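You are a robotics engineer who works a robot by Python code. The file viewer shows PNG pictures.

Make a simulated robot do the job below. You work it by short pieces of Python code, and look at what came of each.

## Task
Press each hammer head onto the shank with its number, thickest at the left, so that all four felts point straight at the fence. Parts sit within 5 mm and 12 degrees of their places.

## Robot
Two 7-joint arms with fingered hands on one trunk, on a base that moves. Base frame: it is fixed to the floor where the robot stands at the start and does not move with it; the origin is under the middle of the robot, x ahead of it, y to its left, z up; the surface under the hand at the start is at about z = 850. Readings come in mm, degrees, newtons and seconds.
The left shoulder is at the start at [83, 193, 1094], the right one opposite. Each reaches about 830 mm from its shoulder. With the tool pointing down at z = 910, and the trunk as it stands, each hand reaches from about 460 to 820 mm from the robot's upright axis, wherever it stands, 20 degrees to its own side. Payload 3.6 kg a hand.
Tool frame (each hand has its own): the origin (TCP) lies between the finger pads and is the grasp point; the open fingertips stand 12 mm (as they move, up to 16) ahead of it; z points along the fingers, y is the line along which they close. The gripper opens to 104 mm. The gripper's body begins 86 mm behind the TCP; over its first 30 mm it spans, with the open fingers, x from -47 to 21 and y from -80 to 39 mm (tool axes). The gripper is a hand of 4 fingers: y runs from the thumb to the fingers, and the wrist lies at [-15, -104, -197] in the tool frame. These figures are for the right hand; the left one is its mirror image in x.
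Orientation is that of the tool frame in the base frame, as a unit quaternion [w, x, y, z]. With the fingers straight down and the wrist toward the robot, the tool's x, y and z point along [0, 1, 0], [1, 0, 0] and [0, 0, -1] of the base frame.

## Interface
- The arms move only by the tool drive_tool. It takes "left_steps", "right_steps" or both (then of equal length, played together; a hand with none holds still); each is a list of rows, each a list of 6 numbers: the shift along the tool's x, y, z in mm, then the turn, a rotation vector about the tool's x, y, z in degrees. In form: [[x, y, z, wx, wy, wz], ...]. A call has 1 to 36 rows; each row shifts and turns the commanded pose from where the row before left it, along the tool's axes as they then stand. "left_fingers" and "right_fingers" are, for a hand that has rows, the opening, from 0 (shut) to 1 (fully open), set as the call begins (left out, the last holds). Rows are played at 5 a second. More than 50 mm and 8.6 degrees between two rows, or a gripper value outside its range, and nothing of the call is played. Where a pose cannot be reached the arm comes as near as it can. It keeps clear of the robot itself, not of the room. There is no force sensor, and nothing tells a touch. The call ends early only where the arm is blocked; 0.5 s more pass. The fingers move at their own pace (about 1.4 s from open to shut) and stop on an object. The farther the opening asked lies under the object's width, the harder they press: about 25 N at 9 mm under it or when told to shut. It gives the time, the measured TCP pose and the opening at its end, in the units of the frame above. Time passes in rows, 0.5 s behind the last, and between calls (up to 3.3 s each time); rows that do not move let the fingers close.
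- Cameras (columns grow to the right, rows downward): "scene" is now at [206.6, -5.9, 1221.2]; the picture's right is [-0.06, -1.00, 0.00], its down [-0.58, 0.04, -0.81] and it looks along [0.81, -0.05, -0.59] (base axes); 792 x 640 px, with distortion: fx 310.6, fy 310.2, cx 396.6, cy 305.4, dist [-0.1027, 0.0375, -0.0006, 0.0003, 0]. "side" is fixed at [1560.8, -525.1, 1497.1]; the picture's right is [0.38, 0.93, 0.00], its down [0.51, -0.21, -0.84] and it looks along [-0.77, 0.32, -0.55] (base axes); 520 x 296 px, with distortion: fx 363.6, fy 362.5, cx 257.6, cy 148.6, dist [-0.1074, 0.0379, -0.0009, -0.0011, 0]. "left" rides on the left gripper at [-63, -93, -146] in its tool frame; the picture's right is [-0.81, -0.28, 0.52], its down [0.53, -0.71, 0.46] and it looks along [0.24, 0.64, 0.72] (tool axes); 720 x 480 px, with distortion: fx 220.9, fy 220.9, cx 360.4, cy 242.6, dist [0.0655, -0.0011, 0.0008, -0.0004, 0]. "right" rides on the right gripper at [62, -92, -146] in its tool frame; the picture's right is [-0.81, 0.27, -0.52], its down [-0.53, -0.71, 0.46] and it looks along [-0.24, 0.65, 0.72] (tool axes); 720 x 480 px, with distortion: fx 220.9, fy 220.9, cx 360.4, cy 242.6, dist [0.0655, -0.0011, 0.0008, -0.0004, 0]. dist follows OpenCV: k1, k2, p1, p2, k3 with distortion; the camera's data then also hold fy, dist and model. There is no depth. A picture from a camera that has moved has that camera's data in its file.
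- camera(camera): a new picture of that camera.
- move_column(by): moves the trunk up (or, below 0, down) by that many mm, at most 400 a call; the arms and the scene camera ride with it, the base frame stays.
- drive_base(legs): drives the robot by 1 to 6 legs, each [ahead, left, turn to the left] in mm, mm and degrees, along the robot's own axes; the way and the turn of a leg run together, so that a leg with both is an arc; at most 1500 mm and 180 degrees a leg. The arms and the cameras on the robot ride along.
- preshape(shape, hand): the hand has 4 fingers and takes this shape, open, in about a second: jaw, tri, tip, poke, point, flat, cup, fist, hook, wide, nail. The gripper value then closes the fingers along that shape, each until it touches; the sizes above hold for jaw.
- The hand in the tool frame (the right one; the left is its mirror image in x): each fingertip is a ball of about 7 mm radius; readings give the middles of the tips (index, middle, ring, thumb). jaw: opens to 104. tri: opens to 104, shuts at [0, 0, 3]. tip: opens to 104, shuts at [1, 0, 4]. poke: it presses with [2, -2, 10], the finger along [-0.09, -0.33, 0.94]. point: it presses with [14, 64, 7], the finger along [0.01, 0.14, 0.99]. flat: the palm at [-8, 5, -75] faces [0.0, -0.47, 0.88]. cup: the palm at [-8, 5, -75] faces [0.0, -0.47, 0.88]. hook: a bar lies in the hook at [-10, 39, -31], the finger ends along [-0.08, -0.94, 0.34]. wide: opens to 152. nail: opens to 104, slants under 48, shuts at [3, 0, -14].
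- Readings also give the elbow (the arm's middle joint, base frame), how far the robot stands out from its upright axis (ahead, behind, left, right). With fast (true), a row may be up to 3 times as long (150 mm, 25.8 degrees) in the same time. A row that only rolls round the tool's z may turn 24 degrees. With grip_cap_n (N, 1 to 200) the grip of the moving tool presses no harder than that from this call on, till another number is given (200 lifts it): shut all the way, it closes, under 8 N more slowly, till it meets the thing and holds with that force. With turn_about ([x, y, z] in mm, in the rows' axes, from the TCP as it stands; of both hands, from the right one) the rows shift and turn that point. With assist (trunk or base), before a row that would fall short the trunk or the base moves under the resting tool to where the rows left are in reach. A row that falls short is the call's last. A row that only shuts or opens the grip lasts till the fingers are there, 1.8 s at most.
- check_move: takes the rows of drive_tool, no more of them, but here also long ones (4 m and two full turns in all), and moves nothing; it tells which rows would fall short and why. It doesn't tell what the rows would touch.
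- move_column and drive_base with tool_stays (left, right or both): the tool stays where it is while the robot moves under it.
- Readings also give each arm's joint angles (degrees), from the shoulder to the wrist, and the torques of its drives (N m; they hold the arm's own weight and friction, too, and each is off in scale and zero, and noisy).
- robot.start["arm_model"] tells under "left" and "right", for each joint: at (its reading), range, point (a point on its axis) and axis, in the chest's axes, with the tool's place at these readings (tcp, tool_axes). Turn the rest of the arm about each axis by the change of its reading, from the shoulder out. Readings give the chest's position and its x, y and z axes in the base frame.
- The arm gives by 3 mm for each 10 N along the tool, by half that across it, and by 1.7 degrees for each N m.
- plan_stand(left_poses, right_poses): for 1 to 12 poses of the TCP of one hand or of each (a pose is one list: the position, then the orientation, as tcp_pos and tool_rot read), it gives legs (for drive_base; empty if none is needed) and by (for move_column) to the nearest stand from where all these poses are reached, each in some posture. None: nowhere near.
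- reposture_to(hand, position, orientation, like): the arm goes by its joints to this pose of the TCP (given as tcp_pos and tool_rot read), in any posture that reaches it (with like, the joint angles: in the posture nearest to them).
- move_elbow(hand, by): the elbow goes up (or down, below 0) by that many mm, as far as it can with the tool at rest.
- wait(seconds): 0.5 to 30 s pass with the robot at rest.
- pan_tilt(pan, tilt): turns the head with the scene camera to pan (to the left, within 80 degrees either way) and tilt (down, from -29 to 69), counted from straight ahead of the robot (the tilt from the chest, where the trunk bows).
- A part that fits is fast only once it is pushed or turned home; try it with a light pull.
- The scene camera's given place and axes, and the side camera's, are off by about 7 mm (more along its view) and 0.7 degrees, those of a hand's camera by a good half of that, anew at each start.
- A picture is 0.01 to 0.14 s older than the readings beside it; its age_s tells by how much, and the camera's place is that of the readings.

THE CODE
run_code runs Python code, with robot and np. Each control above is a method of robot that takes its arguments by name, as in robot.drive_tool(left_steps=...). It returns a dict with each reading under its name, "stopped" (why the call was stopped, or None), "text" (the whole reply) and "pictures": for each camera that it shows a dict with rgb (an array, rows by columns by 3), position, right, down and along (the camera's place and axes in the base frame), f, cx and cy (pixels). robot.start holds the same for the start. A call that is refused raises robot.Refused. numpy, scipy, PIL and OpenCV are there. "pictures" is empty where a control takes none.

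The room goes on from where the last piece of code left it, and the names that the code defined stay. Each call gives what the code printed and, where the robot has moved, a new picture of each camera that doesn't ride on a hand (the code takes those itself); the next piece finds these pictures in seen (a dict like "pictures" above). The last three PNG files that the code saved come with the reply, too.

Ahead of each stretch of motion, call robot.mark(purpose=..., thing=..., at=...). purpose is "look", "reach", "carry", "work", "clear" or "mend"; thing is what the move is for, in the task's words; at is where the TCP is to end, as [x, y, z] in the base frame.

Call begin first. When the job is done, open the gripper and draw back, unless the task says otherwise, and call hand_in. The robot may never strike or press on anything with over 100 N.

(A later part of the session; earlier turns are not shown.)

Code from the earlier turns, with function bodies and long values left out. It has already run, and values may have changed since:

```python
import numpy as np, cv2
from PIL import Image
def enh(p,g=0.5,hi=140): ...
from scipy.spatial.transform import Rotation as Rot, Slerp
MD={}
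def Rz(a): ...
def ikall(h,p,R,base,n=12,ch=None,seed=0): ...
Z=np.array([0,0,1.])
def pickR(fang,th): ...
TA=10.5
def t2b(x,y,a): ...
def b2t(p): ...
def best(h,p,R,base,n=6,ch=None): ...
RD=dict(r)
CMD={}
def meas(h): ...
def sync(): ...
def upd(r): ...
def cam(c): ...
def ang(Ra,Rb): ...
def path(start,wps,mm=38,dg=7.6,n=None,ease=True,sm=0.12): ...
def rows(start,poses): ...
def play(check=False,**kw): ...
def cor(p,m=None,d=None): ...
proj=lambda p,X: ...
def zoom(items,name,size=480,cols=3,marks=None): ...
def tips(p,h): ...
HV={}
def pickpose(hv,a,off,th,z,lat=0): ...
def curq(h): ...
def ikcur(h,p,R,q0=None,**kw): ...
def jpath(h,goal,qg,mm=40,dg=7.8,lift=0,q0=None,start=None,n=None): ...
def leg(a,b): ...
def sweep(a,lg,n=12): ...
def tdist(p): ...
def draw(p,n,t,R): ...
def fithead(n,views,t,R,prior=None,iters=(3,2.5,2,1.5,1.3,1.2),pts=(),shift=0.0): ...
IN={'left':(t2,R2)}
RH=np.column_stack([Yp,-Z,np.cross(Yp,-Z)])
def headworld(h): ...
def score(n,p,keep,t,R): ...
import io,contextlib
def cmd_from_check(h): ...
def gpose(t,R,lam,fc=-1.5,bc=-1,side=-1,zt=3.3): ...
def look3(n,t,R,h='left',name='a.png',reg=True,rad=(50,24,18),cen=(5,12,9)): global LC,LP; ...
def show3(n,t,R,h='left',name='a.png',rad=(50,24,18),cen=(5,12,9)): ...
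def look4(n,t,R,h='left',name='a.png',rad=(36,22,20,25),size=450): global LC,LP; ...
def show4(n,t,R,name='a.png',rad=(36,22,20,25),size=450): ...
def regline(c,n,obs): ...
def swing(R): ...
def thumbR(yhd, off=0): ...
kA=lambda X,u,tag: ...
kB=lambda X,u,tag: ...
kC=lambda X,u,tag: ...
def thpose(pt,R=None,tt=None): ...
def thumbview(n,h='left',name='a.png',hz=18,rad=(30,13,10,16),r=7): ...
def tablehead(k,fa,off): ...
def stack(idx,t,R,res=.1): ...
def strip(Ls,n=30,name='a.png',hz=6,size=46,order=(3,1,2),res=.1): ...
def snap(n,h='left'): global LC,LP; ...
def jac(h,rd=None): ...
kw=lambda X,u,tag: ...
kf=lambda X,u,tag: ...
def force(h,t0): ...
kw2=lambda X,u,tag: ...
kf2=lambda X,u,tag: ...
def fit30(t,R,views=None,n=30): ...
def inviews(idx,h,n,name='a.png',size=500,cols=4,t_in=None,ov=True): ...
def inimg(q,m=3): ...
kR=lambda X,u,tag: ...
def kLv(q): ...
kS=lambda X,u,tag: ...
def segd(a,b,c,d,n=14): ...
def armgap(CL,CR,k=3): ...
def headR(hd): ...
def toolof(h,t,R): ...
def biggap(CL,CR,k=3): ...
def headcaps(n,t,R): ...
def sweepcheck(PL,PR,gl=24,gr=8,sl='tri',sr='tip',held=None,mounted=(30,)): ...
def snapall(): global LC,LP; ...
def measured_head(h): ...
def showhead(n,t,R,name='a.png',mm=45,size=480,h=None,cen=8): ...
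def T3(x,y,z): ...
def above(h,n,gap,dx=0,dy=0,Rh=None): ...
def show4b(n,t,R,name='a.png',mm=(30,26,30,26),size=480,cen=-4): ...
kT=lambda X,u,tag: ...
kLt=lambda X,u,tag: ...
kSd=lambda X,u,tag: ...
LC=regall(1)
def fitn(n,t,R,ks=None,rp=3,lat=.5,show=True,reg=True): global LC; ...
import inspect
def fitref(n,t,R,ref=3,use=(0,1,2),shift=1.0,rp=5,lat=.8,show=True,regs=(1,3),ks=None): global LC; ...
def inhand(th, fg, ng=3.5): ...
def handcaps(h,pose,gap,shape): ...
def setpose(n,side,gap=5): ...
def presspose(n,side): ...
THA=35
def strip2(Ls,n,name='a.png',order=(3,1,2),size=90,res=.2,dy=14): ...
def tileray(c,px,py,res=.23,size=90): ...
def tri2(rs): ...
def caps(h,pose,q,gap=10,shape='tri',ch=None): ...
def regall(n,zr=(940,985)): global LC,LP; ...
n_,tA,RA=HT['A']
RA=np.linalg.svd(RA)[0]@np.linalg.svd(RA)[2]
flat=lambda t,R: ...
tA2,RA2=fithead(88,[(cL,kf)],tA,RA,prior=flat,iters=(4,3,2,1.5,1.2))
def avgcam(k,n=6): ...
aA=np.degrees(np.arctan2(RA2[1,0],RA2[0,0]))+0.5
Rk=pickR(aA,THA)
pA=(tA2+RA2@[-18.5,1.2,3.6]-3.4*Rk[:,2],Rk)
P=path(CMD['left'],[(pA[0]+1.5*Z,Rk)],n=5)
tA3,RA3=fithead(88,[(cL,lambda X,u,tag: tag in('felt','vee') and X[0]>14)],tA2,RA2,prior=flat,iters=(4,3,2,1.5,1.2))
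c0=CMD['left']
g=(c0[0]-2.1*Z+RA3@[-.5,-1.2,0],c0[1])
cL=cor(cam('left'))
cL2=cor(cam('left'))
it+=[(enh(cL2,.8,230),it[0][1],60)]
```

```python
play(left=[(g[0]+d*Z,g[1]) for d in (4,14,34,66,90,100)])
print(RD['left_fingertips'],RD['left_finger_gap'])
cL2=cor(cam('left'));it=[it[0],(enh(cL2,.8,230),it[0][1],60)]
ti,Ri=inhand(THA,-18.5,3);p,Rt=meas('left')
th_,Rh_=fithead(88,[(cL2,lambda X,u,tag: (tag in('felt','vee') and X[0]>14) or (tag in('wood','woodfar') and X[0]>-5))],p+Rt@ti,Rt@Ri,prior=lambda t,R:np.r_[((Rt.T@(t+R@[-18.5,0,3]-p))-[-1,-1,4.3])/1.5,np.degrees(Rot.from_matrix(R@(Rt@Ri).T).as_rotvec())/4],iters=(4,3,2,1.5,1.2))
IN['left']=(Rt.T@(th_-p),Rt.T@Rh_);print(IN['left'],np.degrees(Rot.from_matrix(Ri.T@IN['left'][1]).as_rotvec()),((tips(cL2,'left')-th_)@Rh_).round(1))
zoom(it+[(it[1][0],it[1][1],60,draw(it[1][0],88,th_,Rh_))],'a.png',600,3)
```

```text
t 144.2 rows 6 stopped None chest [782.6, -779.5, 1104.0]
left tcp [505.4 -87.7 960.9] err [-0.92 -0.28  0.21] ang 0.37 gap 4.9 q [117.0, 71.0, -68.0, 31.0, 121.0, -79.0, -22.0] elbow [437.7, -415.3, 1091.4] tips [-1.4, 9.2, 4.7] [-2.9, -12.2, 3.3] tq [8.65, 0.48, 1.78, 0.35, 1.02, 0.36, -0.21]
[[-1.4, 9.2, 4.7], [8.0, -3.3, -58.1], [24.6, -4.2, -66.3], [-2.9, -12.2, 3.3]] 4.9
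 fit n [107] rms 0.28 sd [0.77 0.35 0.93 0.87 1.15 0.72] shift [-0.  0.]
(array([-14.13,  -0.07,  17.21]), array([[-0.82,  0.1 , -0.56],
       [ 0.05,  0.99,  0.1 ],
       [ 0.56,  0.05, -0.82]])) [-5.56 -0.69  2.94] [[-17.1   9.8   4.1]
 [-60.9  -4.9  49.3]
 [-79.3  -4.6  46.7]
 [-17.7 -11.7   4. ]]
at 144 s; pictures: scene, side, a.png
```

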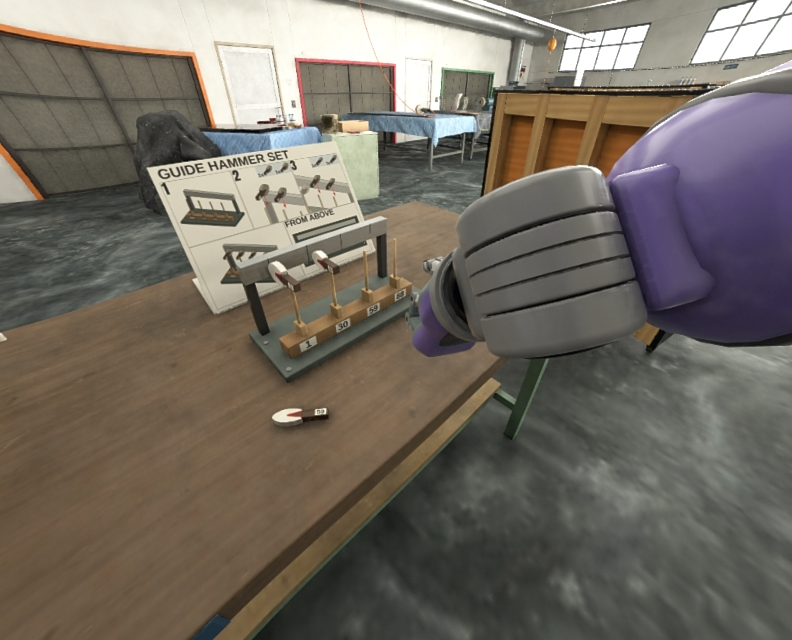

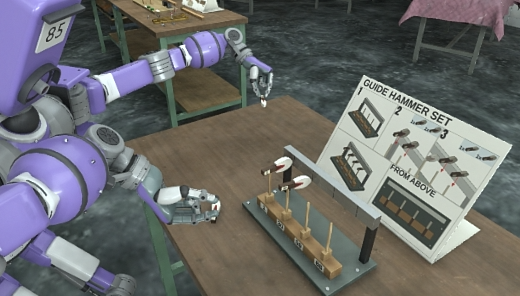

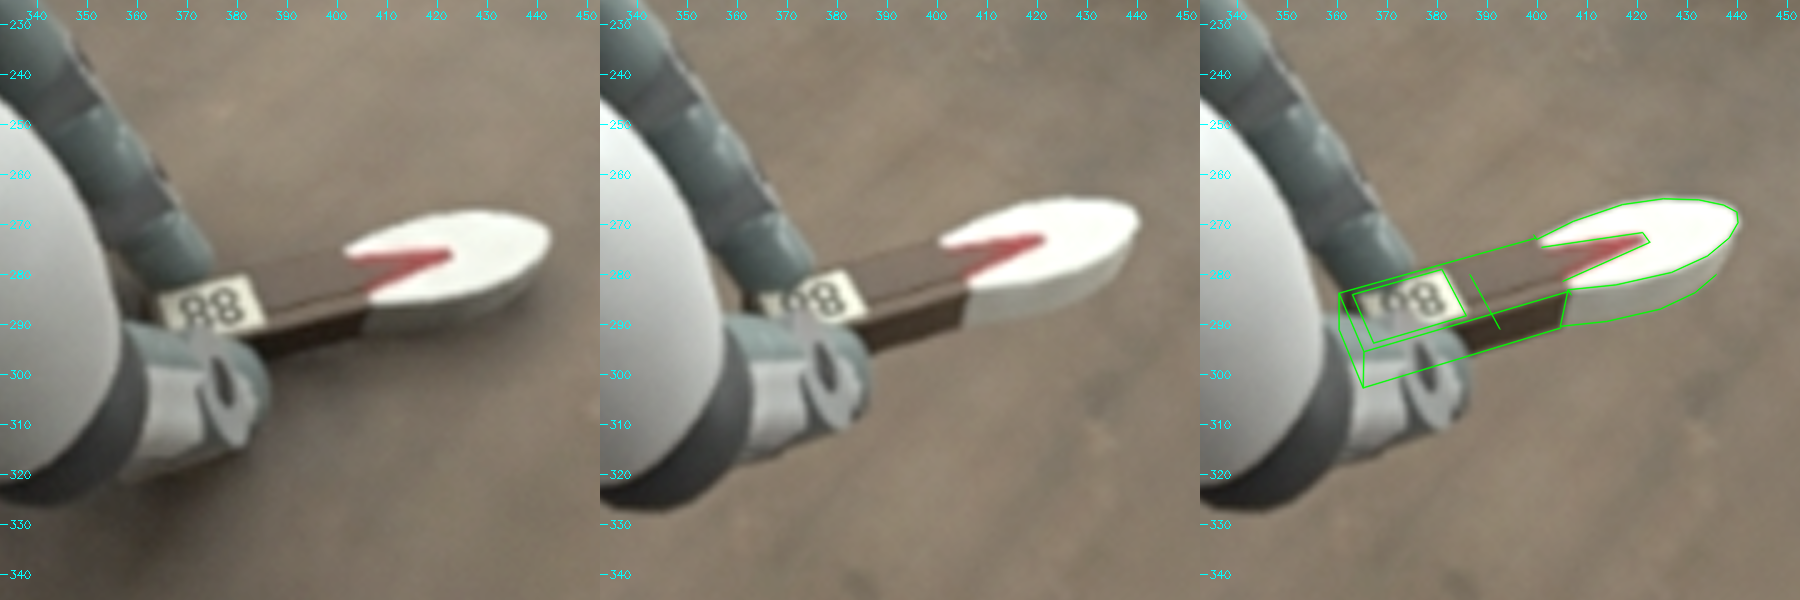

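```python
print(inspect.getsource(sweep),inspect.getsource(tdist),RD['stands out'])
B1=t2b(570,-315,76)
for pos in [(660,60),(700,90),(730,110),(660,110)]:
  for fh in (75,90,105):
    t=T3(*pos,1040);R=headR(fh+TA)
    print(pos,fh,'L',best('left',*toolof('left',t,R),B1),'R',best('right',*gpose(t,R,-3,fc=1,bc=-1.5,side=1,zt=3.6),B1))
for b in [(570,-315,76),(590,-315,78),(610,-315,78)]:
    b=t2b(*b)
    print('R88',best('right',*setpose(88,1),b),best('right',*presspose(88,1),b),'L59',best('left',*setpose(59,-1),b),best('left',*presspose(59,-1),b),'L30',best('left',*setpose(30,-1),b),'RpickD',[best('right',*pickpose(HV['D'],155.5,-36.5,th,861,1.5),b) for th in (30,)])
for o in ikall('right',*setpose(88,1),B1,n=14): print(o[0].round(0),o[1],o[2].round(0))
```

```text
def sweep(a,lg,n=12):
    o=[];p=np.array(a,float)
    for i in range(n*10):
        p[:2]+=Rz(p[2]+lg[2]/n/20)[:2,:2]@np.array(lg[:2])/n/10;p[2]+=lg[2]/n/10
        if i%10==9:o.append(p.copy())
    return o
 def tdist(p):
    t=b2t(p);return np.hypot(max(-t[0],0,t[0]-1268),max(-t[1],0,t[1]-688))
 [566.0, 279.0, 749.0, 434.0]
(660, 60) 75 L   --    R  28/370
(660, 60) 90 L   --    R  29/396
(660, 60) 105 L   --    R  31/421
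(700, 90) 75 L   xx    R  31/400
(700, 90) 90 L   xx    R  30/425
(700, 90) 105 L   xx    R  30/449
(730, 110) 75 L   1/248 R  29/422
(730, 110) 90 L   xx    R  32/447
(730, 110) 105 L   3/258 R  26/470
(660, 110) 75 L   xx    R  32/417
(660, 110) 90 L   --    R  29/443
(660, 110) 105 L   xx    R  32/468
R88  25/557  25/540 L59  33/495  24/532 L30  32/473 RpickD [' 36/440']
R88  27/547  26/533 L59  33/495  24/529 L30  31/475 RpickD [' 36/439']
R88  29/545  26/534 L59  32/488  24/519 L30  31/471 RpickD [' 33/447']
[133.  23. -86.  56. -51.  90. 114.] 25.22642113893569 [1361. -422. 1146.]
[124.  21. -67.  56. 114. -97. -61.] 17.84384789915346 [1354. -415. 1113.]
at 144 s; pictures: none, as the robot has not moved
```

```python
B1=t2b(590,-315,78)
for pos in [(790,120),(840,110),(840,160),(890,130)]:
  for fh in (65,80,95,110):
    t=T3(*pos,1040);R=headR(fh+TA)
    print(pos,fh,'L',best('left',*toolof('left',t,R),B1,n=8),'R',best('right',*gpose(t,R,-3,fc=1,bc=-1.5,side=1,zt=3.6),B1,n=8))
```

```text
(790, 120) 65 L  13/304 R  30/415
(790, 120) 80 L   8/284 R  30/441
(790, 120) 95 L   9/288 R  27/465
(790, 120) 110 L  15/315 R  19/486
(840, 110) 65 L  18/328 R  27/422
(840, 110) 80 L  15/315 R  29/447
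(840, 110) 95 L  18/326 R  22/469
(840, 110) 110 L  20/358 R  15/488
(840, 160) 65 L  27/365 R  26/466
(840, 160) 80 L  22/346 R  28/491
(840, 160) 95 L  23/351 R  20/514
(840, 160) 110 L  25/376 R  12/534
(890, 130) 65 L  30/377 R  29/459
(890, 130) 80 L  27/367 R  23/483
(890, 130) 95 L  24/379 R  16/505
(890, 130) 110 L  14/411 R   9/522
at 144 s; pictures: none, as the robot has not moved
```

```python
print(MD['right']['rg'].T)
tH=T3(850,160,1040);RHo=headR(80+TA)
def show(h,nm,pose,b=None):
    print(nm,pose[0].round(0))
    for o in ikall(h,*pose,b or B1,n=16): print('   ',o[0].round(0),round(o[1]),o[2].round(0))
show('left','giver',toolof('left',tH,RHo))
show('right','taker',gpose(tH,RHo,-3,fc=1,bc=-1.5,side=1,zt=3.6))
show('right','set',setpose(88,1));show('right','press',presspose(88,1))
show('right','pickD',pickpose(HV['D'],155.5,-36.5,30,861,1.5))
show('left','set59',setpose(59,-1));show('left','press59',presspose(59,-1))
print(curq('left'),curq('right'))
```

```text
[[ -66.  -23. -147.    2. -164. -115. -172.]
 [ 170.  147.  147.  144.  164.  115.  172.]]
giver [1238. -283. 1039.]
    [ 123.   20.  -79.  119. -124.   68.   49.] 25 [ 812. -384. 1102.]
    [ 136.   21.  -91.  119.   59.  -57. -124.] 25 [ 807. -393. 1162.]
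    [  71.  -22.  -29.  119.   13. -112.  171.] 1 [1016. -498.  886.]
taker [1244. -260. 1045.]
    [135.  46. -82.  81. -52.  88. 130.] 27 [1479. -476. 1148.]
    [125.  44. -64.  81. 118. -95. -46.] 20 [1471. -463. 1113.]
    [-35. 134.  82.  81. 136. -82. -56.] 13 [1478. -486. 1180.]
    [-20. 137.  58.  81. -29.  75. 115.] 10 [1465. -499. 1230.]
set [1147. -207. 1008.]
    [133.  25. -86.  61. -52.  88. 118.] 27 [1380. -412. 1145.]
    [124.  23. -67.  61. 113. -95. -58.] 20 [1372. -405. 1108.]
press [1130. -212.  996.]
    [137.  18. -91.  67. -66.  89. 128.] 26 [1344. -405. 1169.]
    [131.  18. -80.  67. 105. -95. -50.] 20 [1342. -399. 1143.]
pickD [ 915. -388.  861.]
    [114.  13. -89.  98. -65.  56.  86.] 36 [1318. -394. 1045.]
    [ 99.  11. -72.  97.  99. -71. -89.] 34 [1306. -412.  975.]
set59 [1079. -221. 1008.]
    [119.  26. -63.  81.  99. -82. -22.] 33 [ 776. -394. 1088.]
    [135.  30. -88.  81. -62.  67. 153.] 19 [ 760. -407. 1154.]
press59 [1096. -219.  996.]
    [131.  13. -78.  68.  98. -90. -21.] 25 [ 847. -382. 1141.]
    [137.  14. -90.  68. -72.  84. 158.] 14 [ 844. -388. 1170.]
[116.9  70.8 -68.1  30.8 120.9 -78.9 -21.7] [ 151.1   38.8 -104.4  136.5   58.   -76.7  -85.1]
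at 144 s; pictures: none, as the robot has not moved
```

```python
b0=RD['robot x, y, heading'];B1=t2b(590,-322,78);lg=leg(b0,B1);print(lg,[round(tdist(p)) for p in sweep(b0,lg)])
Q=Rz(B1[2]-b0[2]);ride=lambda p:np.r_[B1[:2],0]+Q@(p-np.r_[b0[:2],0])
print(b2t(ride(CMD['right'][0])),b2t(ride(CMD['left'][0])))
robot.mark(purpose='carry',thing='hammer head 88',at=[float(x) for x in ride(CMD['left'][0])])
r=upd(robot.drive_base(legs=[lg]));print(r['stopped'],r['time'],RD['robot x, y, heading'],B1,RD['left_tcp_pos'],RD['right_tcp_pos'],RD['left_fingertips'])
sync()
snapall();Image.fromarray(np.hstack([LP[0]['rgb'],LP[3]['rgb']])).save('a.png')
```

```text
[137.64802063783264, -303.1243630861286, 27.9] [320, 326, 330, 334, 336, 338, 338, 337, 335, 332, 327, 322]
[764.54 170.09   0.  ] [133.29 317.47   0.  ]
None 147.5 [1075.6, -783.1, 88.0] (np.float64(1076.5002346712047), np.float64(-782.7891201952264), 88.5) [511.1, -235.4, 960.0] [1157.0, -270.3, 1036.0] [[-1.4, 9.2, 4.7], [8.0, -3.3, -58.1], [24.6, -4.2, -66.3], [-0.7, -13.3, 2.7]]
at 147 s; pictures: scene, side, a.png
```

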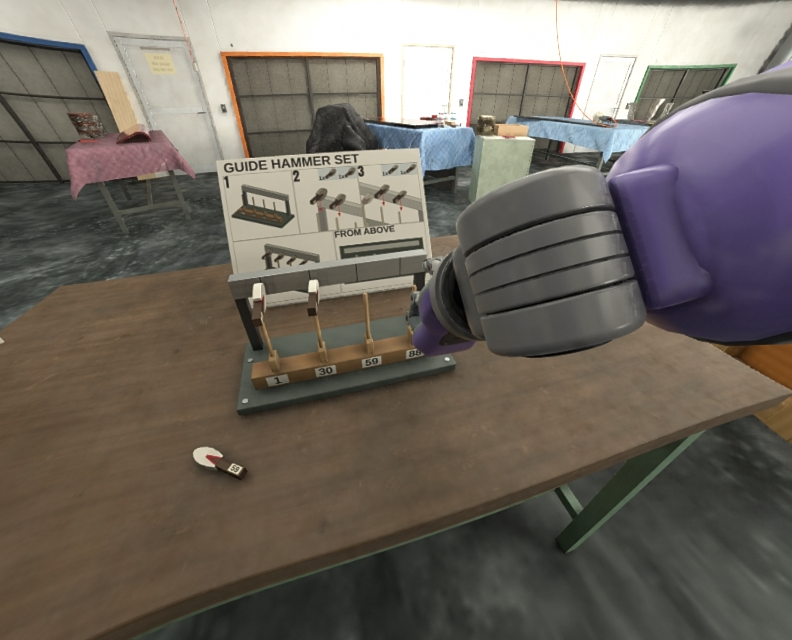

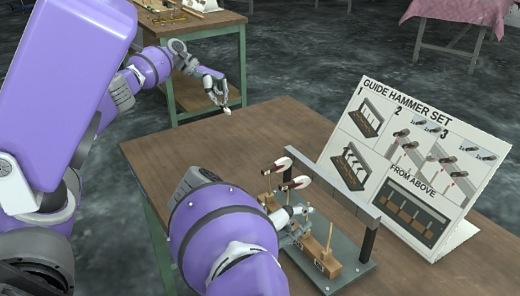

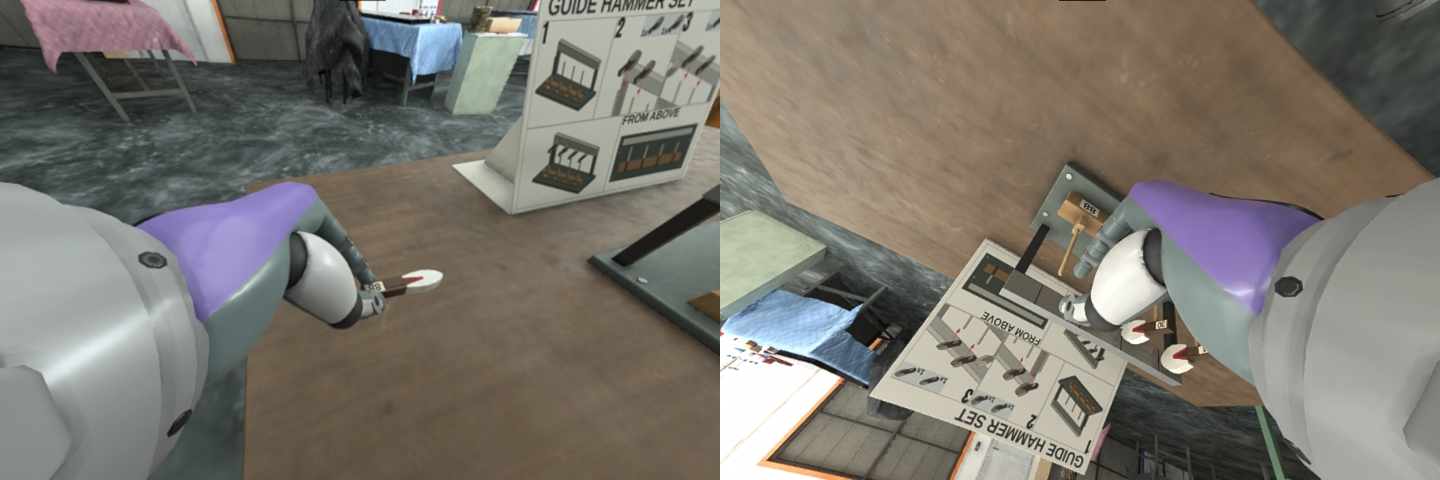

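```python
for n in (88,59): print(n);_=regall(n)
for h in('left','right'): print(h,cmd_from_check(h)[0].round(1),CMD[h][0])
B1=RD['robot x, y, heading']
tH=T3(850,155,1040);RHo=headR(80+TA)
gL=toolof('left',tH,RHo);qL,e,m,_=ikcur('left',*gL,np.array([136,21,-91,119,59,-57,-124.]));print(qL.round(0),e,m)
tk=gpose(tH,RHo,-3,fc=1,bc=-1.5,side=1,zt=3.6);pre=(tk[0]+20*Z+5*RHo[:,0],tk[1])
qR,e,m,_=ikcur('right',*pre,np.array([125,44,-64,81,118,-95,-46.]));print(qR.round(0),e,m)
PL=jpath('left',gL,qL,mm=44,dg=8);PR=jpath('right',pre,qR,mm=40,dg=7.8)
print(len(PL),len(PR))
for p,R in PL: print('L',b2t(p).round(0)[:2],round(p[2]),'head',b2t(p+R@IN['left'][0]+48*R@IN['left'][1][:,0]).round(0)[:2])
for p,R in PR: print('R',b2t(p).round(0)[:2],round(p[2]))
```

```text
88
scene no shank
side 20 [0.74 0.12 4.89] [0.27 0.04 0.11]
right 20 [-2.02 -0.8   4.84] [0.5 0.2 0.6]
59
scene 18 [ 0.54 -0.04  4.78] [0.59 0.04 0.6 ]
side 7 [0.12 0.01 5.08] [0.41 0.04 0.3 ]
right no shank
left [ 509.9 -235.2  960.9] [ 511.1 -235.4  960. ]
right [1157.2 -269.8 1035.2] [1157.  -270.3 1036. ]
[ 129.   21.  -85.  120.   57.  -63. -128.] 2.451640441619539e-13 24.38319707726042
[128.  41. -65.  76. 119. -97. -46.] 2.6398021976135177e-13 17.85749082328111
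33 18
L [146. 324.] 957 head [215. 319.]
L [168. 333.] 953 head [235. 321.]
L [190. 342.] 950 head [254. 322.]
L [211. 349.] 947 head [271. 324.]
L [233. 356.] 945 head [287. 326.]
L [254. 362.] 943 head [302. 328.]
L [275. 368.] 942 head [317. 330.]
L [297. 374.] 942 head [331. 333.]
L [318. 379.] 943 head [345. 337.]
L [340. 383.] 944 head [358. 341.]
L [362. 386.] 945 head [372. 346.]
L [384. 389.] 948 head [387. 351.]
L [407. 391.] 951 head [402. 357.]
L [430. 392.] 954 head [418. 362.]
L [453. 392.] 958 head [435. 368.]
L [477. 391.] 962 head [453. 373.]
L [502. 389.] 967 head [472. 377.]
L [526. 385.] 972 head [493. 381.]
L [551. 380.] 977 head [515. 384.]
L [576. 373.] 983 head [538. 385.]
L [602. 364.] 989 head [563. 384.]
L [627. 354.] 994 head [588. 382.]
L [651. 342.] 1000 head [614. 377.]
L [676. 328.] 1005 head [641. 371.]
L [699. 312.] 1011 head [669. 361.]
L [723. 294.] 1016 head [697. 349.]
L [745. 274.] 1021 head [724. 334.]
L [766. 252.] 1025 head [751. 316.]
L [785. 229.] 1029 head [778. 296.]
L [803. 204.] 1033 head [803. 272.]
L [820. 177.] 1036 head [827. 246.]
L [834. 148.] 1038 head [849. 216.]
L [840. 135.] 1039 head [858. 202.]
R [769. 172.] 1037
R [781. 179.] 1037
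R [792. 185.] 1037
R [802. 189.] 1037
R [811. 191.] 1036
R [818. 192.] 1035
R [825. 192.] 1034
R [831. 191.] 1034
R [835. 190.] 1033
R [839. 187.] 1033
R [841. 184.] 1034
R [843. 181.] 1036
R [845. 177.] 1039
R [846. 174.] 1043
R [847. 170.] 1048
R [848. 166.] 1054
R [850. 163.] 1061
R [851. 161.] 1065
at 147 s; pictures: scene, side
```

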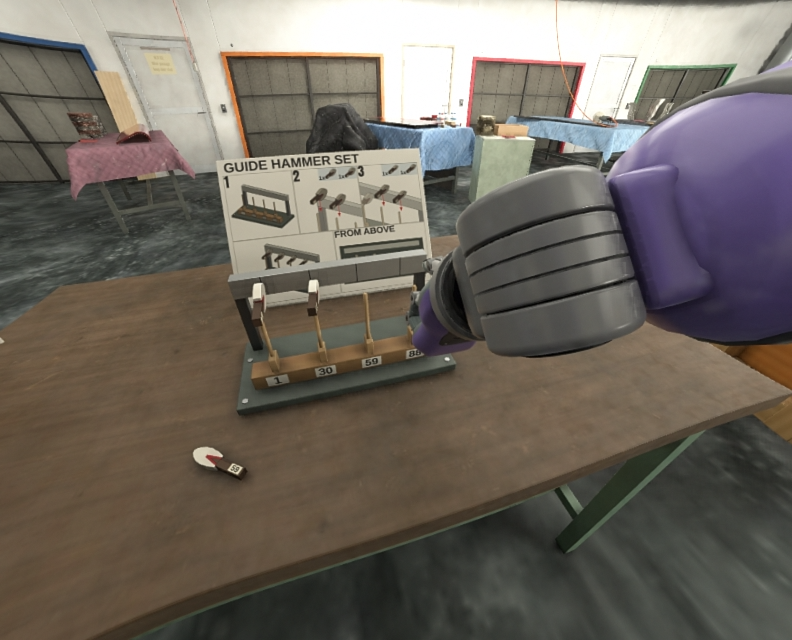

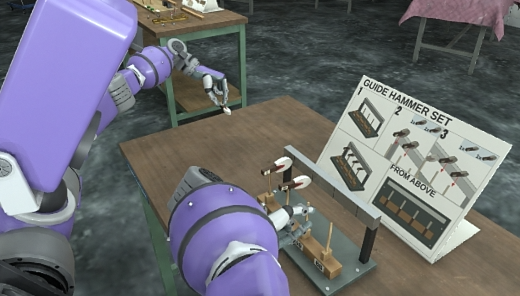

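```python
c0=CMD['left'];print(ang(c0[1],gL[1]),np.linalg.norm(c0[0]-gL[0]))
sl=Slerp([0,1],Rot.from_matrix([c0[1],gL[1]]));S=lambda u:sl(u).as_matrix()
PL=path(c0,[(T3(330,270,1035),S(.3)),(T3(540,200,1085),S(.6)),(T3(720,150,1075),S(.86)),gL],mm=45,dg=8)
print(len(PL))
qq=curq('left')
for p,R in PL:
    qq,e,mg,el=ikcur('left',p,R,qq,it=25);C=caps('left',(p,R),qq,12,'tip');lo=min(min(v[0][2],v[1][2])-v[2] for v in C.values())
    print(b2t(p).round(0)[:2],round(p[2]),qq.round(0),round(e,1),round(mg),'low',round(lo),'felt',(p+R@IN['left'][0]+48*R@IN['left'][1][:,0]).round(0)[2])
play(left=PL,check=True)
```

```text
110.48507916308645 734.2177986810448
18
[156. 314.] 969 [103.  75. -51.  46. 115. -77.  -9.] 0.0 38 low 958 felt 965.0
[196. 304.] 984 [ 93.  80. -43.  62. 114. -73.   8.] 0.0 42 low 973 felt 985.0
[237. 293.] 999 [ 88.  83. -38.  73. 113. -70.  23.] 0.0 45 low 988 felt 1004.0
[277. 283.] 1015 [ 85.  85. -36.  83. 112. -69.  38.] 0.0 46 low 1002 felt 1022.0
[318. 272.] 1029 [ 84.  86. -34.  91. 110. -68.  53.] 0.0 47 low 1015 felt 1039.0
[359. 260.] 1041 [ 85.  85. -32.  99. 107. -68.  68.] 0.0 45 low 1027 felt 1054.0
[400. 247.] 1052 [ 86.  83. -31. 106. 104. -69.  83.] 0.0 38 low 1025 felt 1066.0
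[441. 233.] 1061 [ 90.  80. -33. 112. 100. -70.  99.] 0.0 32 low 1019 felt 1077.0
[482. 219.] 1071 [ 96.  77. -36. 117.  97. -72. 114.] 0.0 27 low 1016 felt 1087.0
[524. 206.] 1078 [102.  72. -42. 122.  94. -72. 129.] 0.0 22 low 1016 felt 1094.0
[566. 193.] 1081 [107.  67. -47. 126.  90. -73. 145.] 0.0 18 low 1017 felt 1096.0
[608. 181.] 1081 [109.  60. -49. 129.  85. -75. 160.] 0.0 12 low 1012 felt 1095.0
[651. 169.] 1079 [102.  47. -41. 130.  76. -84. 171.] 7.7 1 low 976 felt 1091.0
[694. 159.] 1075 [  88.   18.  -23.  131.   58. -111.  171.] 9.3 1 low 883 felt 1085.0
[736. 150.] 1067 [  83.    3.  -23.  129.   44. -114.  171.] 27.2 1 low 857 felt 1075.0
[779. 143.] 1058 [  79.   -8.  -25.  126.   30. -114.  171.] 29.4 1 low 841 felt 1062.0
[821. 137.] 1045 [  73.  -19.  -27.  122.   17. -114.  170.] 6.4 1 low 830 felt 1047.0
[840. 135.] 1039 [  71.  -22.  -28.  120.   13. -112.  170.] 0.1 1 low 828 felt 1040.0
left hand would fall short: row 15, 16 (row 15: joint 6, 7 at its end (1 is at the shoulder); short by 19.0 mm and 3.0 degrees; the last pose is in reach with the trunk moved by -100.0 mm; with assist the robot looks for a place from which the rows are in reach)
left fingertips at the last pose, as now bent (base frame): [[1240.0, -284.0, 1032.0], [1196.0, -327.0, 1046.0], [1199.0, -346.0, 1046.0], [1241.0, -286.0, 1054.0]]
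at 147 s; pictures: scene, side
```

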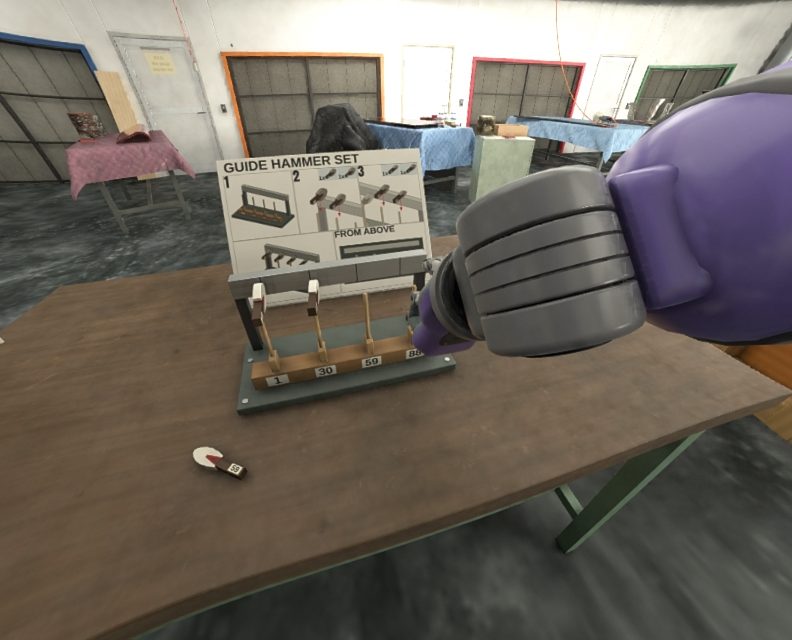

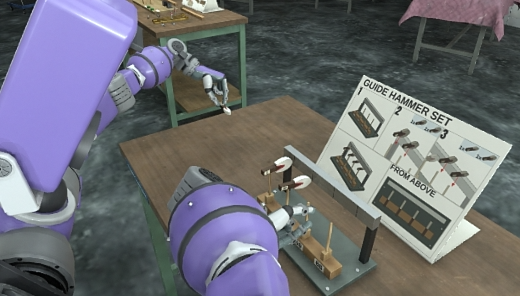

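```python
import time as _t
def follow(h,q,a,b,n=6):
    sl=Slerp([0,1],Rot.from_matrix([a[1],b[1]]));mm_=99
    for u in np.linspace(0,1,n+1)[1:]:
        q,e,mg,el=ikcur(h,a[0]*(1-u)+b[0]*u,sl(u).as_matrix(),q,it=15)
        if e>2: return q,-1
        mm_=min(mm_,mg)
    return q,mm_
qL0,qR0=curq('left'),curq('right');res=[];t0_=_t.time()
sp=setpose(88,1,13)
for pos in [(700,100,1060),(800,130,1050)]:
  for fh in (20,45,70,90):
    for rho in (0,25,45,65):
      for pit in (0,-25):
        R=headR(fh+TA);R=R@Rot.from_rotvec(np.radians([0,0,pit])).as_matrix()
        Rr=[R@Rot.from_rotvec(np.radians([s_*rho,0,0])).as_matrix() for s_ in(1,-1)];R=max(Rr,key=lambda M:M[2,2])
        t=T3(*pos);g=toolof('left',t,R);k=gpose(t,R,-3,fc=1,bc=-1.5,side=1,zt=3.6)
        ql,ml=follow('left',qL0,CMD['left'],g)
        if ml<10: continue
        qr,mr=follow('right',qR0,CMD['right'],k)
        if mr<0: continue
        qs,ms=follow('right',qr,k,sp,4)
        res.append((pos,fh,rho,pit,round(ml),round(mr),round(ms),round(ang(CMD['left'][1],g[1])),round(ang(CMD['right'][1],k[1])),round(ang(k[1],sp[1])),ql.round(0),qr.round(0)))
print(_t.time()-t0_)
for r_ in res: print(*r_)
```

```text
2.1331896781921387
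(700, 100, 1060) 20 0 0 27 12 18 86 166 70 [113.  46. -62. 106. 126. -78. 125.] [135.  39. -68. 123.  85. -85.  55.]
(700, 100, 1060) 20 0 -25 32 9 18 85 149 74 [ 92.  49. -49. 112. 124. -62. 104.] [147.  27. -79. 125.  77. -97.  57.]
(700, 100, 1060) 20 25 0 29 1 16 62 169 74 [123.  45. -65. 114. 110. -80. 130.] [118.  47. -57. 143.  58. -78.  63.]
(700, 100, 1060) 45 0 0 13 14 18 93 148 45 [116.  57. -65. 128. 110. -58. 159.] [129.  40. -64. 116.  97. -79.  23.]
(800, 130, 1050) 20 0 0 30 12 18 86 166 70 [114.  28. -65.  90. 119. -77. 126.] [128.  52. -65. 116.  88. -82.  35.]
(800, 130, 1050) 20 0 -25 39 9 18 85 149 74 [ 97.  31. -54.  98. 115. -61. 107.] [138.  44. -75. 125.  72. -93.  39.]
(800, 130, 1050) 20 25 0 34 9 17 62 169 74 [124.  27. -69.  98. 103. -79. 130.] [108.  65. -51. 135.  68. -61.  40.]
(800, 130, 1050) 20 25 -25 29 2 17 62 149 72 [107.  37. -62. 113.  90. -55. 124.] [115.  58. -57. 142.  53. -77.  35.]
(800, 130, 1050) 45 0 -25 16 10 18 87 132 51 [ 96.  40. -60. 123.  75. -43. 156.] [128.  51. -64. 124.  80. -82.  10.]
(800, 130, 1050) 45 25 -25 11 10 18 68 136 52 [ 91.  25. -47. 130.  50. -82. 161.] [106.  67. -50. 132.  81. -52.  -3.]
at 147 s; pictures: none, as the robot has not moved
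```

```python
tH=T3(800,125,1052);RHo=headR(35+TA)
gL=toolof('left',tH,RHo)
tk=gpose(tH,RHo,-3,fc=1,bc=-1.5,side=1,zt=3.6);pre=(tk[0]+24*Z+6*RHo[:,0],tk[1])
def mk():
    c0=CMD['left'];sl=Slerp([0,1],Rot.from_matrix([c0[1],gL[1]]));S=lambda u:sl(u).as_matrix()
    PL=path(c0,[(T3(330,255,1030),S(.3)),(T3(520,180,1068),S(.6)),(T3(700,135,1056),S(.92)),gL],n=22)
    c1=CMD['right'];sr=Slerp([0,1],Rot.from_matrix([c1[1],pre[1]]))
    PR=path(c1,[(T3(815,150,1085),sr(.45).as_matrix()),(pre[0]+10*Z+12*RHo[:,0],sr(.85).as_matrix()),pre],n=22)
    return PL,PR
PL,PR=mk()
print([round(np.linalg.norm(r_[3:]),1) for r_ in rows(CMD['right'],PR)],[round(np.linalg.norm(r_[:3])) for r_ in rows(CMD['left'],PL)])
sweepcheck(PL,PR,gl=12,gr=25,sl='tip',sr='tri',held=('left',88),mounted=(1,30))
play(left=PL,right=PR,check=True)
```

```text
[np.float64(4.1), np.float64(7.4), np.float64(7.4), np.float64(7.4), np.float64(7.4), np.float64(7.4), np.float64(7.4), np.float64(7.4), np.float64(7.4), np.float64(7.4), np.float64(7.4), np.float64(7.4), np.float64(7.4), np.float64(7.4), np.float64(7.4), np.float64(7.4), np.float64(7.4), np.float64(7.4), np.float64(7.4), np.float64(7.4), np.float64(7.4), np.float64(3.3)] [18, 33, 33, 33, 33, 33, 33, 33, 33, 33, 33, 33, 33, 33, 33, 33, 33, 33, 33, 33, 33, 15]
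L[ 528. -238.  966.] R[1160. -271. 1039.] e0/0 m36/7 arms [(271, 'upper', 'wrist')] env [(332, 'f0c', 'fence')] [(57, 'f1c', 's88')] head [(543, 'palmB', 'felt')] [(273, 'fence', 'felt')]
L[ 559. -242.  976.] R[1166. -272. 1044.] e0/0 m37/9 arms [(275, 'upper', 'upper')] env [(302, 'f0c', 'fence')] [(61, 'f1c', 's88')] head [(509, 'palmB', 'felt')] [(242, 'fence', 'felt')]
L[ 590. -246.  987.] R[1172. -272. 1049.] e0/0 m37/11 arms [(275, 'upper', 'upper')] env [(272, 'f0c', 'fence')] [(65, 'f1c', 's88')] head [(475, 'palmB', 'felt')] [(213, 'fence', 'felt')]
L[ 621. -250.  998.] R[1178. -273. 1054.] e0/0 m36/13 arms [(275, 'upper', 'upper')] env [(243, 'f0c', 'fence')] [(70, 'f1c', 's88')] head [(443, 'palmB', 'felt')] [(184, 'fence', 'felt')]
L[ 652. -254. 1008.] R[1183. -274. 1060.] e0/0 m35/15 arms [(275, 'upper', 'upper')] env [(215, 'f0c', 'fence')] [(75, 'f1c', 's88')] head [(411, 'palmB', 'felt')] [(157, 'fence', 'felt')]
L[ 683. -259. 1018.] R[1189. -275. 1065.] e0/0 m33/18 arms [(275, 'upper', 'upper')] env [(188, 'f0c', 'fence')] [(80, 'f1c', 's88')] head [(380, 'palmB', 'felt')] [(132, 'fence', 'felt')]
L[ 714. -264. 1027.] R[1195. -275. 1070.] e0/0 m31/20 arms [(275, 'upper', 'upper')] env [(163, 'f0c', 'fence')] [(86, 'f1c', 's88')] head [(350, 'palmB', 'felt')] [(110, 'fence', 'felt')]
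L[ 746. -269. 1035.] R[1201. -276. 1075.] e0/0 m30/22 arms [(275, 'upper', 'upper')] env [(140, 'f0c', 'fence')] [(92, 'f1b', 's88')] head [(321, 'palmB', 'felt')] [(93, 'fence', 'felt')]
L[ 777. -275. 1042.] R[1206. -277. 1080.] e0/0 m29/22 arms [(275, 'upper', 'upper')] env [(120, 'f0c', 'fence')] [(97, 'f1b', 's88')] head [(293, 'palmB', 'felt')] [(83, 'fence', 'felt')]
L[ 809. -281. 1048.] R[1210. -278. 1083.] e0/0 m28/22 arms [(275, 'upper', 'upper')] env [(107, 'f0c', 'fence')] [(102, 'f1b', 's88')] head [(265, 'palmB', 'felt')] [(77, '1feltU', 'felt')]
L[ 841. -287. 1054.] R[1212. -280. 1086.] e0/0 m28/22 arms [(275, 'upper', 'upper')] env [(98, 'f0b', 'fence')] [(105, 'f1b', 's88')] head [(237, 'palmB', 'felt')] [(63, '1feltU', 'felt')]
L[ 873. -293. 1059.] R[1213. -281. 1087.] e0/0 m29/22 arms [(254, 'thumb', 'palmB')] env [(81, 'f0c', '1wood')] [(107, 'f1b', 's88')] head [(208, 'palmB', 'felt')] [(61, '1feltU', 'felt')]
L[ 905. -298. 1063.] R[1213. -283. 1087.] e0/0 m29/22 arms [(228, 'thumb', 'palmA')] env [(64, 'f0c', '1wood')] [(109, 'f1b', 's88')] head [(180, 'f1a', 'felt')] [(62, '1wood', 'feltD')]
L[ 937. -302. 1065.] R[1213. -284. 1088.] e0/0 m31/23 arms [(198, 'thumb', 'palmA')] env [(55, 'f0b', '1wood')] [(111, 'f1b', 's88')] head [(150, 'f1a', 'felt')] [(69, '1wood', 'wood')]
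L[ 970. -305. 1064.] R[1214. -286. 1089.] e0/0 m33/23 arms [(171, 'thumb', 'palmA')] env [(50, 'f0a', '1wood')] [(113, 'f1b', 's88')] head [(122, 'f1a', 'felt')] [(69, '30wood', 'feltD')]
L[1003. -307. 1062.] R[1214. -288. 1089.] e0/0 m34/24 arms [(146, 'thumb', 'f1a')] env [(49, 'f0a', '1wood')] [(114, 'f1b', 's88')] head [(97, 'f1a', 'felt')] [(71, '30wood', 'feltD')]
L[1036. -309. 1060.] R[1214. -289. 1090.] e0/0 m34/25 arms [(122, 'thumb', 'f1a')] env [(45, 'palmA', '1wood')] [(116, 'f1b', 's88')] head [(75, 'f1a', 'felt')] [(81, 's59', 'felt')]
L[1069. -311. 1058.] R[1214. -291. 1090.] e0/0 m34/26 arms [(97, 'thumb', 'f0a')] env [(44, 'palmA', '30wood')] [(117, 'f1b', 's88')] head [(56, 'f1a', 'felt')] [(87, 's59', 'feltD')]
L[1101. -313. 1056.] R[1213. -293. 1088.] e0/0 m34/27 arms [(71, 'thumb', 'f0b')] env [(38, 'palmA', '30wood')] [(117, 'f1b', 's88')] head [(34, 'f0b', 'felt')] [(85, 's88', 'felt')]
L[1134. -314. 1054.] R[1210. -296. 1086.] e0/0 m30/28 arms [(44, 'thumb', 'f0b')] env [(50, 'palmA', '30wood')] [(116, 'f1b', 's88')] head [(14, 'f0c', 'feltU')] [(91, 's88', 'felt')]
L[1167. -315. 1052.] R[1208. -299. 1083.] e0/0 m26/30 arms [(18, 'thumb', 'f0c')] env [(61, 'palmA', 's59')] [(114, 'f1b', 's88')] head [(12, 'f0c', 'feltU')] [(105, 's88', 'felt')]
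L[1182. -316. 1051.] R[1207. -300. 1081.] e0/0 m25/31 arms [(12, 'thumb', 'f0c')] env [(65, 'palmA', 's59')] [(113, 'f1b', 's88')] head [(16, 'f1c', 'feltU')] [(113, 's88', 'felt')]
every row is in reach
left fingertips at the last pose, as now bent (base frame): [[1185.0, -314.0, 1043.0], [1123.0, -314.0, 1057.0], [1112.0, -329.0, 1057.0], [1184.0, -316.0, 1065.0]]
right fingertips at the last pose, as now bent (base frame): [[1195.0, -288.0, 1077.0], [1217.0, -294.0, 1127.0], [1231.0, -284.0, 1134.0], [1219.0, -311.0, 1078.0]]
at 147 s; pictures: scene, side
```

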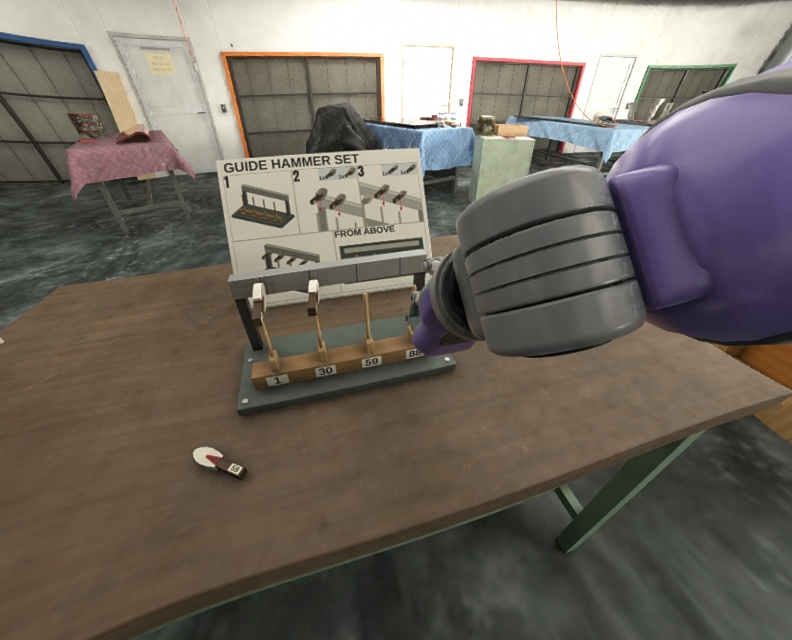

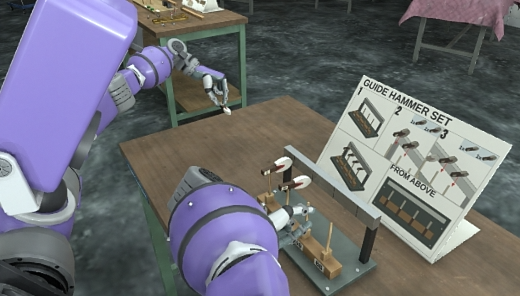

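```python
pre=(tk[0]+27*Z+6*RHo[:,0],tk[1])
robot.mark(purpose='carry',thing='hammer head 88',at=[float(x) for x in gL[0]])
upd(robot.preshape(shape='tri',hand='right'))
for h in('left','right'): CMD[h]=cmd_from_check(h)
PL,PR=mk()
play(left=PL,right=PR,right_fingers=0.24)
snapall()
t,R=headworld('left');print(RD['left_fingertips'],RD['right_fingertips'])
def showH(n,t,R,name='a.png',mm=(45,45,45,45),size=480,cen=5):
    it=[]
    for c,m in zip(LC,mm):
        X=t+R@[cen,0,0];dep=(X-c['position'])@c['along']
        it.append((enh(c,.7,225),proj(c,X)[0],min(120,c['f']/dep*m)))
    zoom(it+[(a,b,c,draw(a,n,t,R)) for a,b,c in it],name,size,4)
showH(88,t,R)
```

```text
t 153.7 rows 22 stopped None chest [1076.7, -719.9, 1107.2]
left tcp [1182.8 -315.4 1051.3] err [ 0.72  0.43 -0.12] ang 0.26 gap 5.6 q [123.0, 36.0, -78.0, 106.0, 116.0, -56.0, 144.0] elbow [729.8, -425.6, 1103.3] tips [-4.4, 9.1, 3.3] [-2.3, -12.8, 2.6] tq [13.2, -0.75, 4.84, -0.62, 0.36, 1.19, -0.16]
right tcp [1205.4 -298.4 1086.2] err [-1.16  1.48  2.1 ] ang 0.24 gap 25.1 q [144.0, 53.0, -82.0, 108.0, 106.0, -73.0, 13.0] elbow [1509.6, -525.3, 1176.9] tips [9.3, 19.6, 3.7] [-0.6, -21.3, 2.4] tq [11.17, -1.62, 6.79, -0.96, -0.1, 0.58, 0.08]
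[[-4.4, 9.1, 3.3], [8.0, -3.3, -58.1], [24.6, -4.2, -66.3], [-2.3, -12.8, 2.6]] [[9.3, 19.6, 3.7], [-8.4, 20.3, 3.5], [-24.8, -7.5, -55.2], [-0.6, -21.3, 2.4]]
at 154 s; pictures: scene, side, a.png
```

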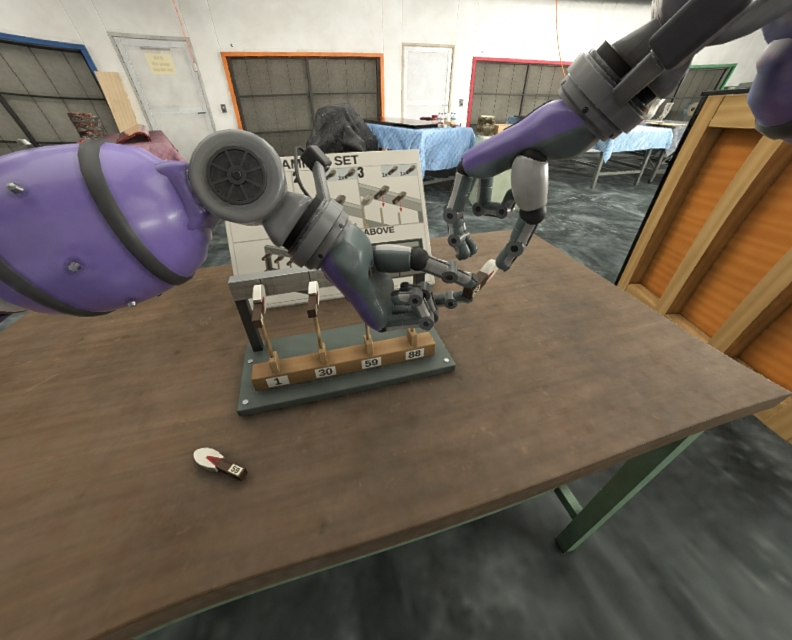

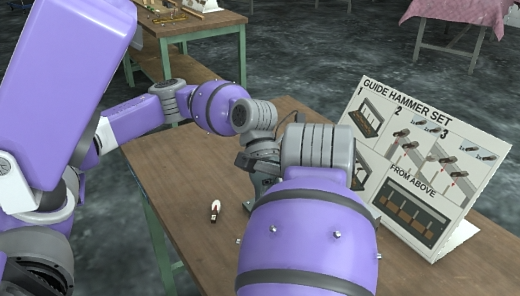

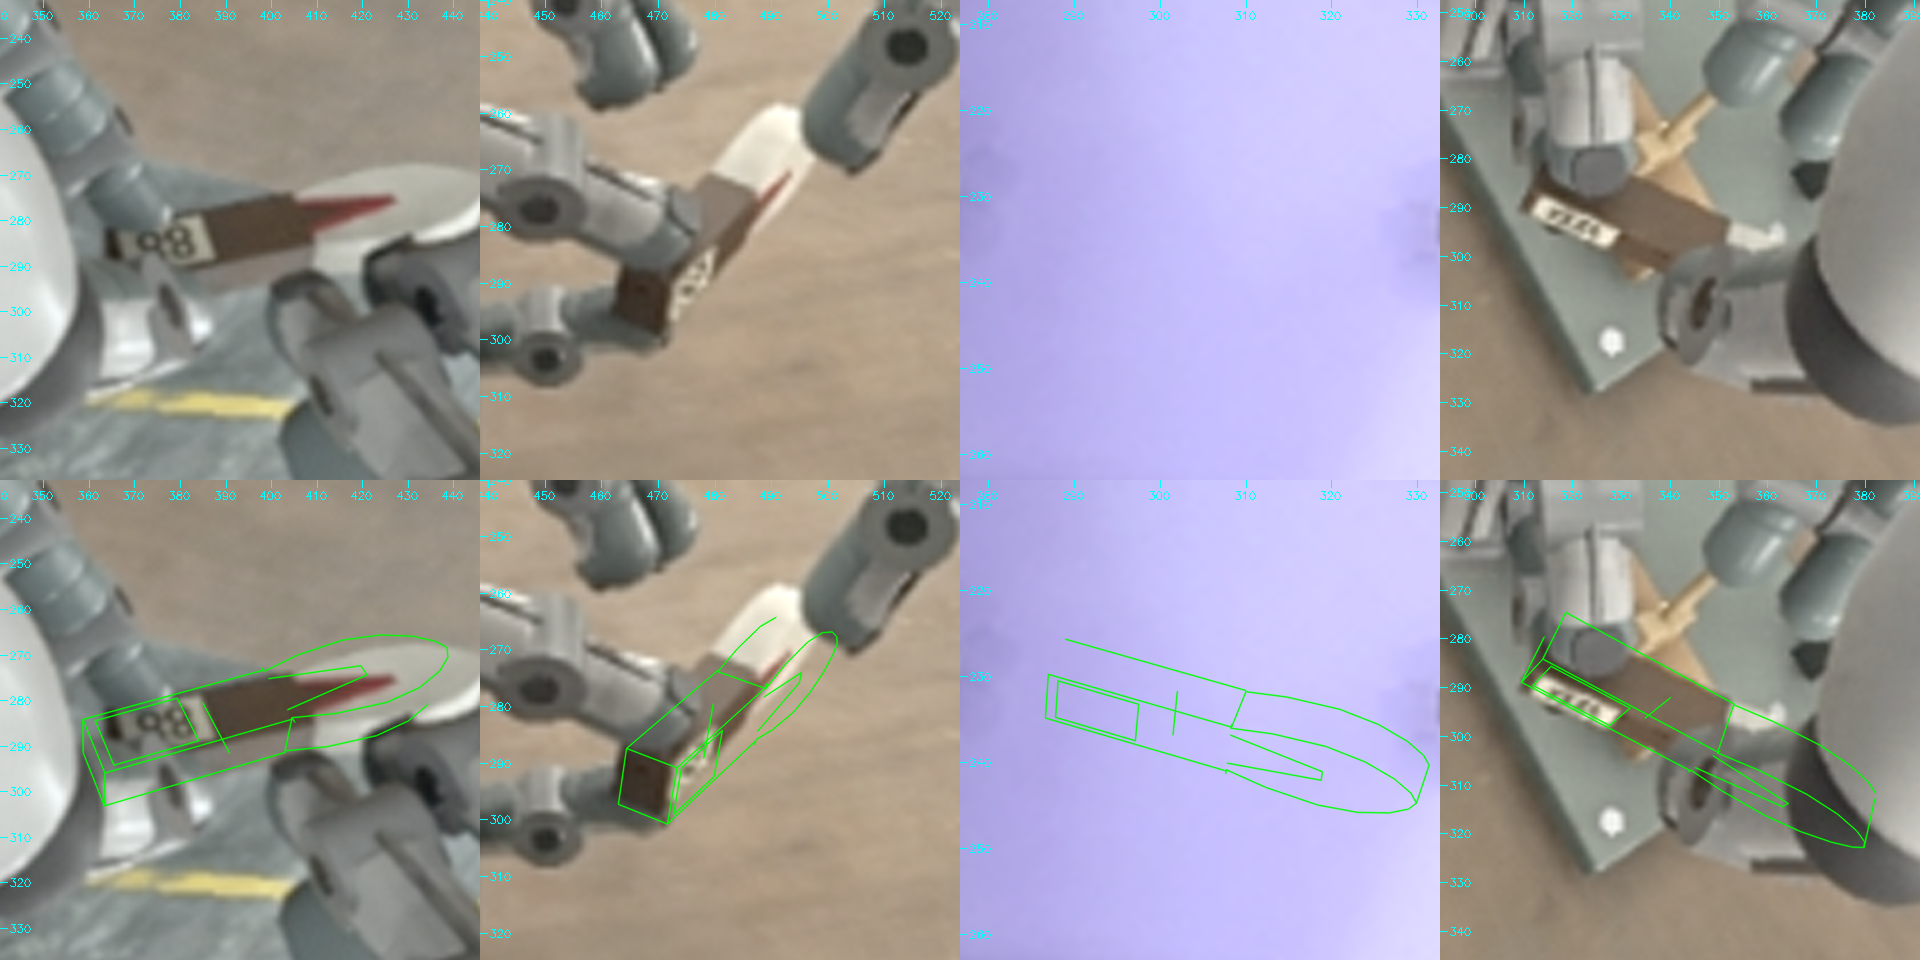

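```python
kL=lambda X,u,tag:(tag in('felt','vee') and X[0]>14 and X[1]>-3) or (tag in('wood','woodfar') and X[0]>-12 and X[1]>0)
kS=lambda X,u,tag:(tag in('wood','woodfar') and (X[0]<-23 or X[2]<0 and X[1]>0)) or (tag in('felt','feltfar') and 14<X[0]<40)
kR=lambda X,u,tag:(tag in('wood','woodfar') and (X[0]<-2 and X[2]<0 or -8<X[0]<12 and X[2]>0)) or tag=='label' and X[2]<0
t,R=headworld('left');piv=np.array([-17.5,0,4.]);p0=t+R@piv
bst=[]
for yw in (-10,-5,0):
  for rl in (-8,0,8):
    for pt in (0,-4):
      R0=Rot.from_rotvec(np.radians([0,0,-yw])).as_matrix()@R@Rot.from_rotvec(np.radians([rl,0,pt])).as_matrix()
      try:
        with contextlib.redirect_stdout(io.StringIO()): tt,RR=fithead(88,[(LC[3],kR),(LC[0],kL),(LC[1],kS)],p0-R0@piv,R0,shift=1.5,iters=(3,2.5,2,1.5,1.2),prior=lambda t_,R_:(t_+R_@piv-p0)/3)
      except Exception as e: continue
      bst.append((score(88,LC[3],kR,tt,RR)+score(88,LC[0],kL,tt,RR)+score(88,LC[1],kS,tt,RR),tt,RR))
bst.sort(key=lambda x:-x[0])
for s_,tt,RR in bst[:6]: print(round(s_),(tt-t).round(1),np.degrees(Rot.from_matrix(R.T@RR).as_rotvec()).round(1))
tt,RR=fithead(88,[(LC[3],kR),(LC[0],kL),(LC[1],kS)],bst[0][1],bst[0][2],shift=1.5,iters=(1.5,1.2))
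showH(88,tt,RR)
```

```text
78 [ 0.  -1.1  0.9] [ 3.3 -1.4 -5.8]
78 [ 0.  -1.1  0.9] [ 3.2 -1.4 -5.8]
78 [ 0.  -1.1  0.9] [ 3.2 -1.4 -5.8]
78 [ 0.  -1.1  0.9] [ 3.3 -1.4 -5.8]
78 [ 0.  -1.1  1. ] [ 3.3 -1.4 -5.8]
77 [ 0.  -1.1  1. ] [ 3.3 -1.4 -5.8]
 fit n [79, 51, 14] rms 0.53 sd [0.27 0.45 0.95 0.59 0.62 0.38] shift [-0.    0.    3.02 -0.82 -0.97 -0.75]
at 154 s; pictures: a.png
```

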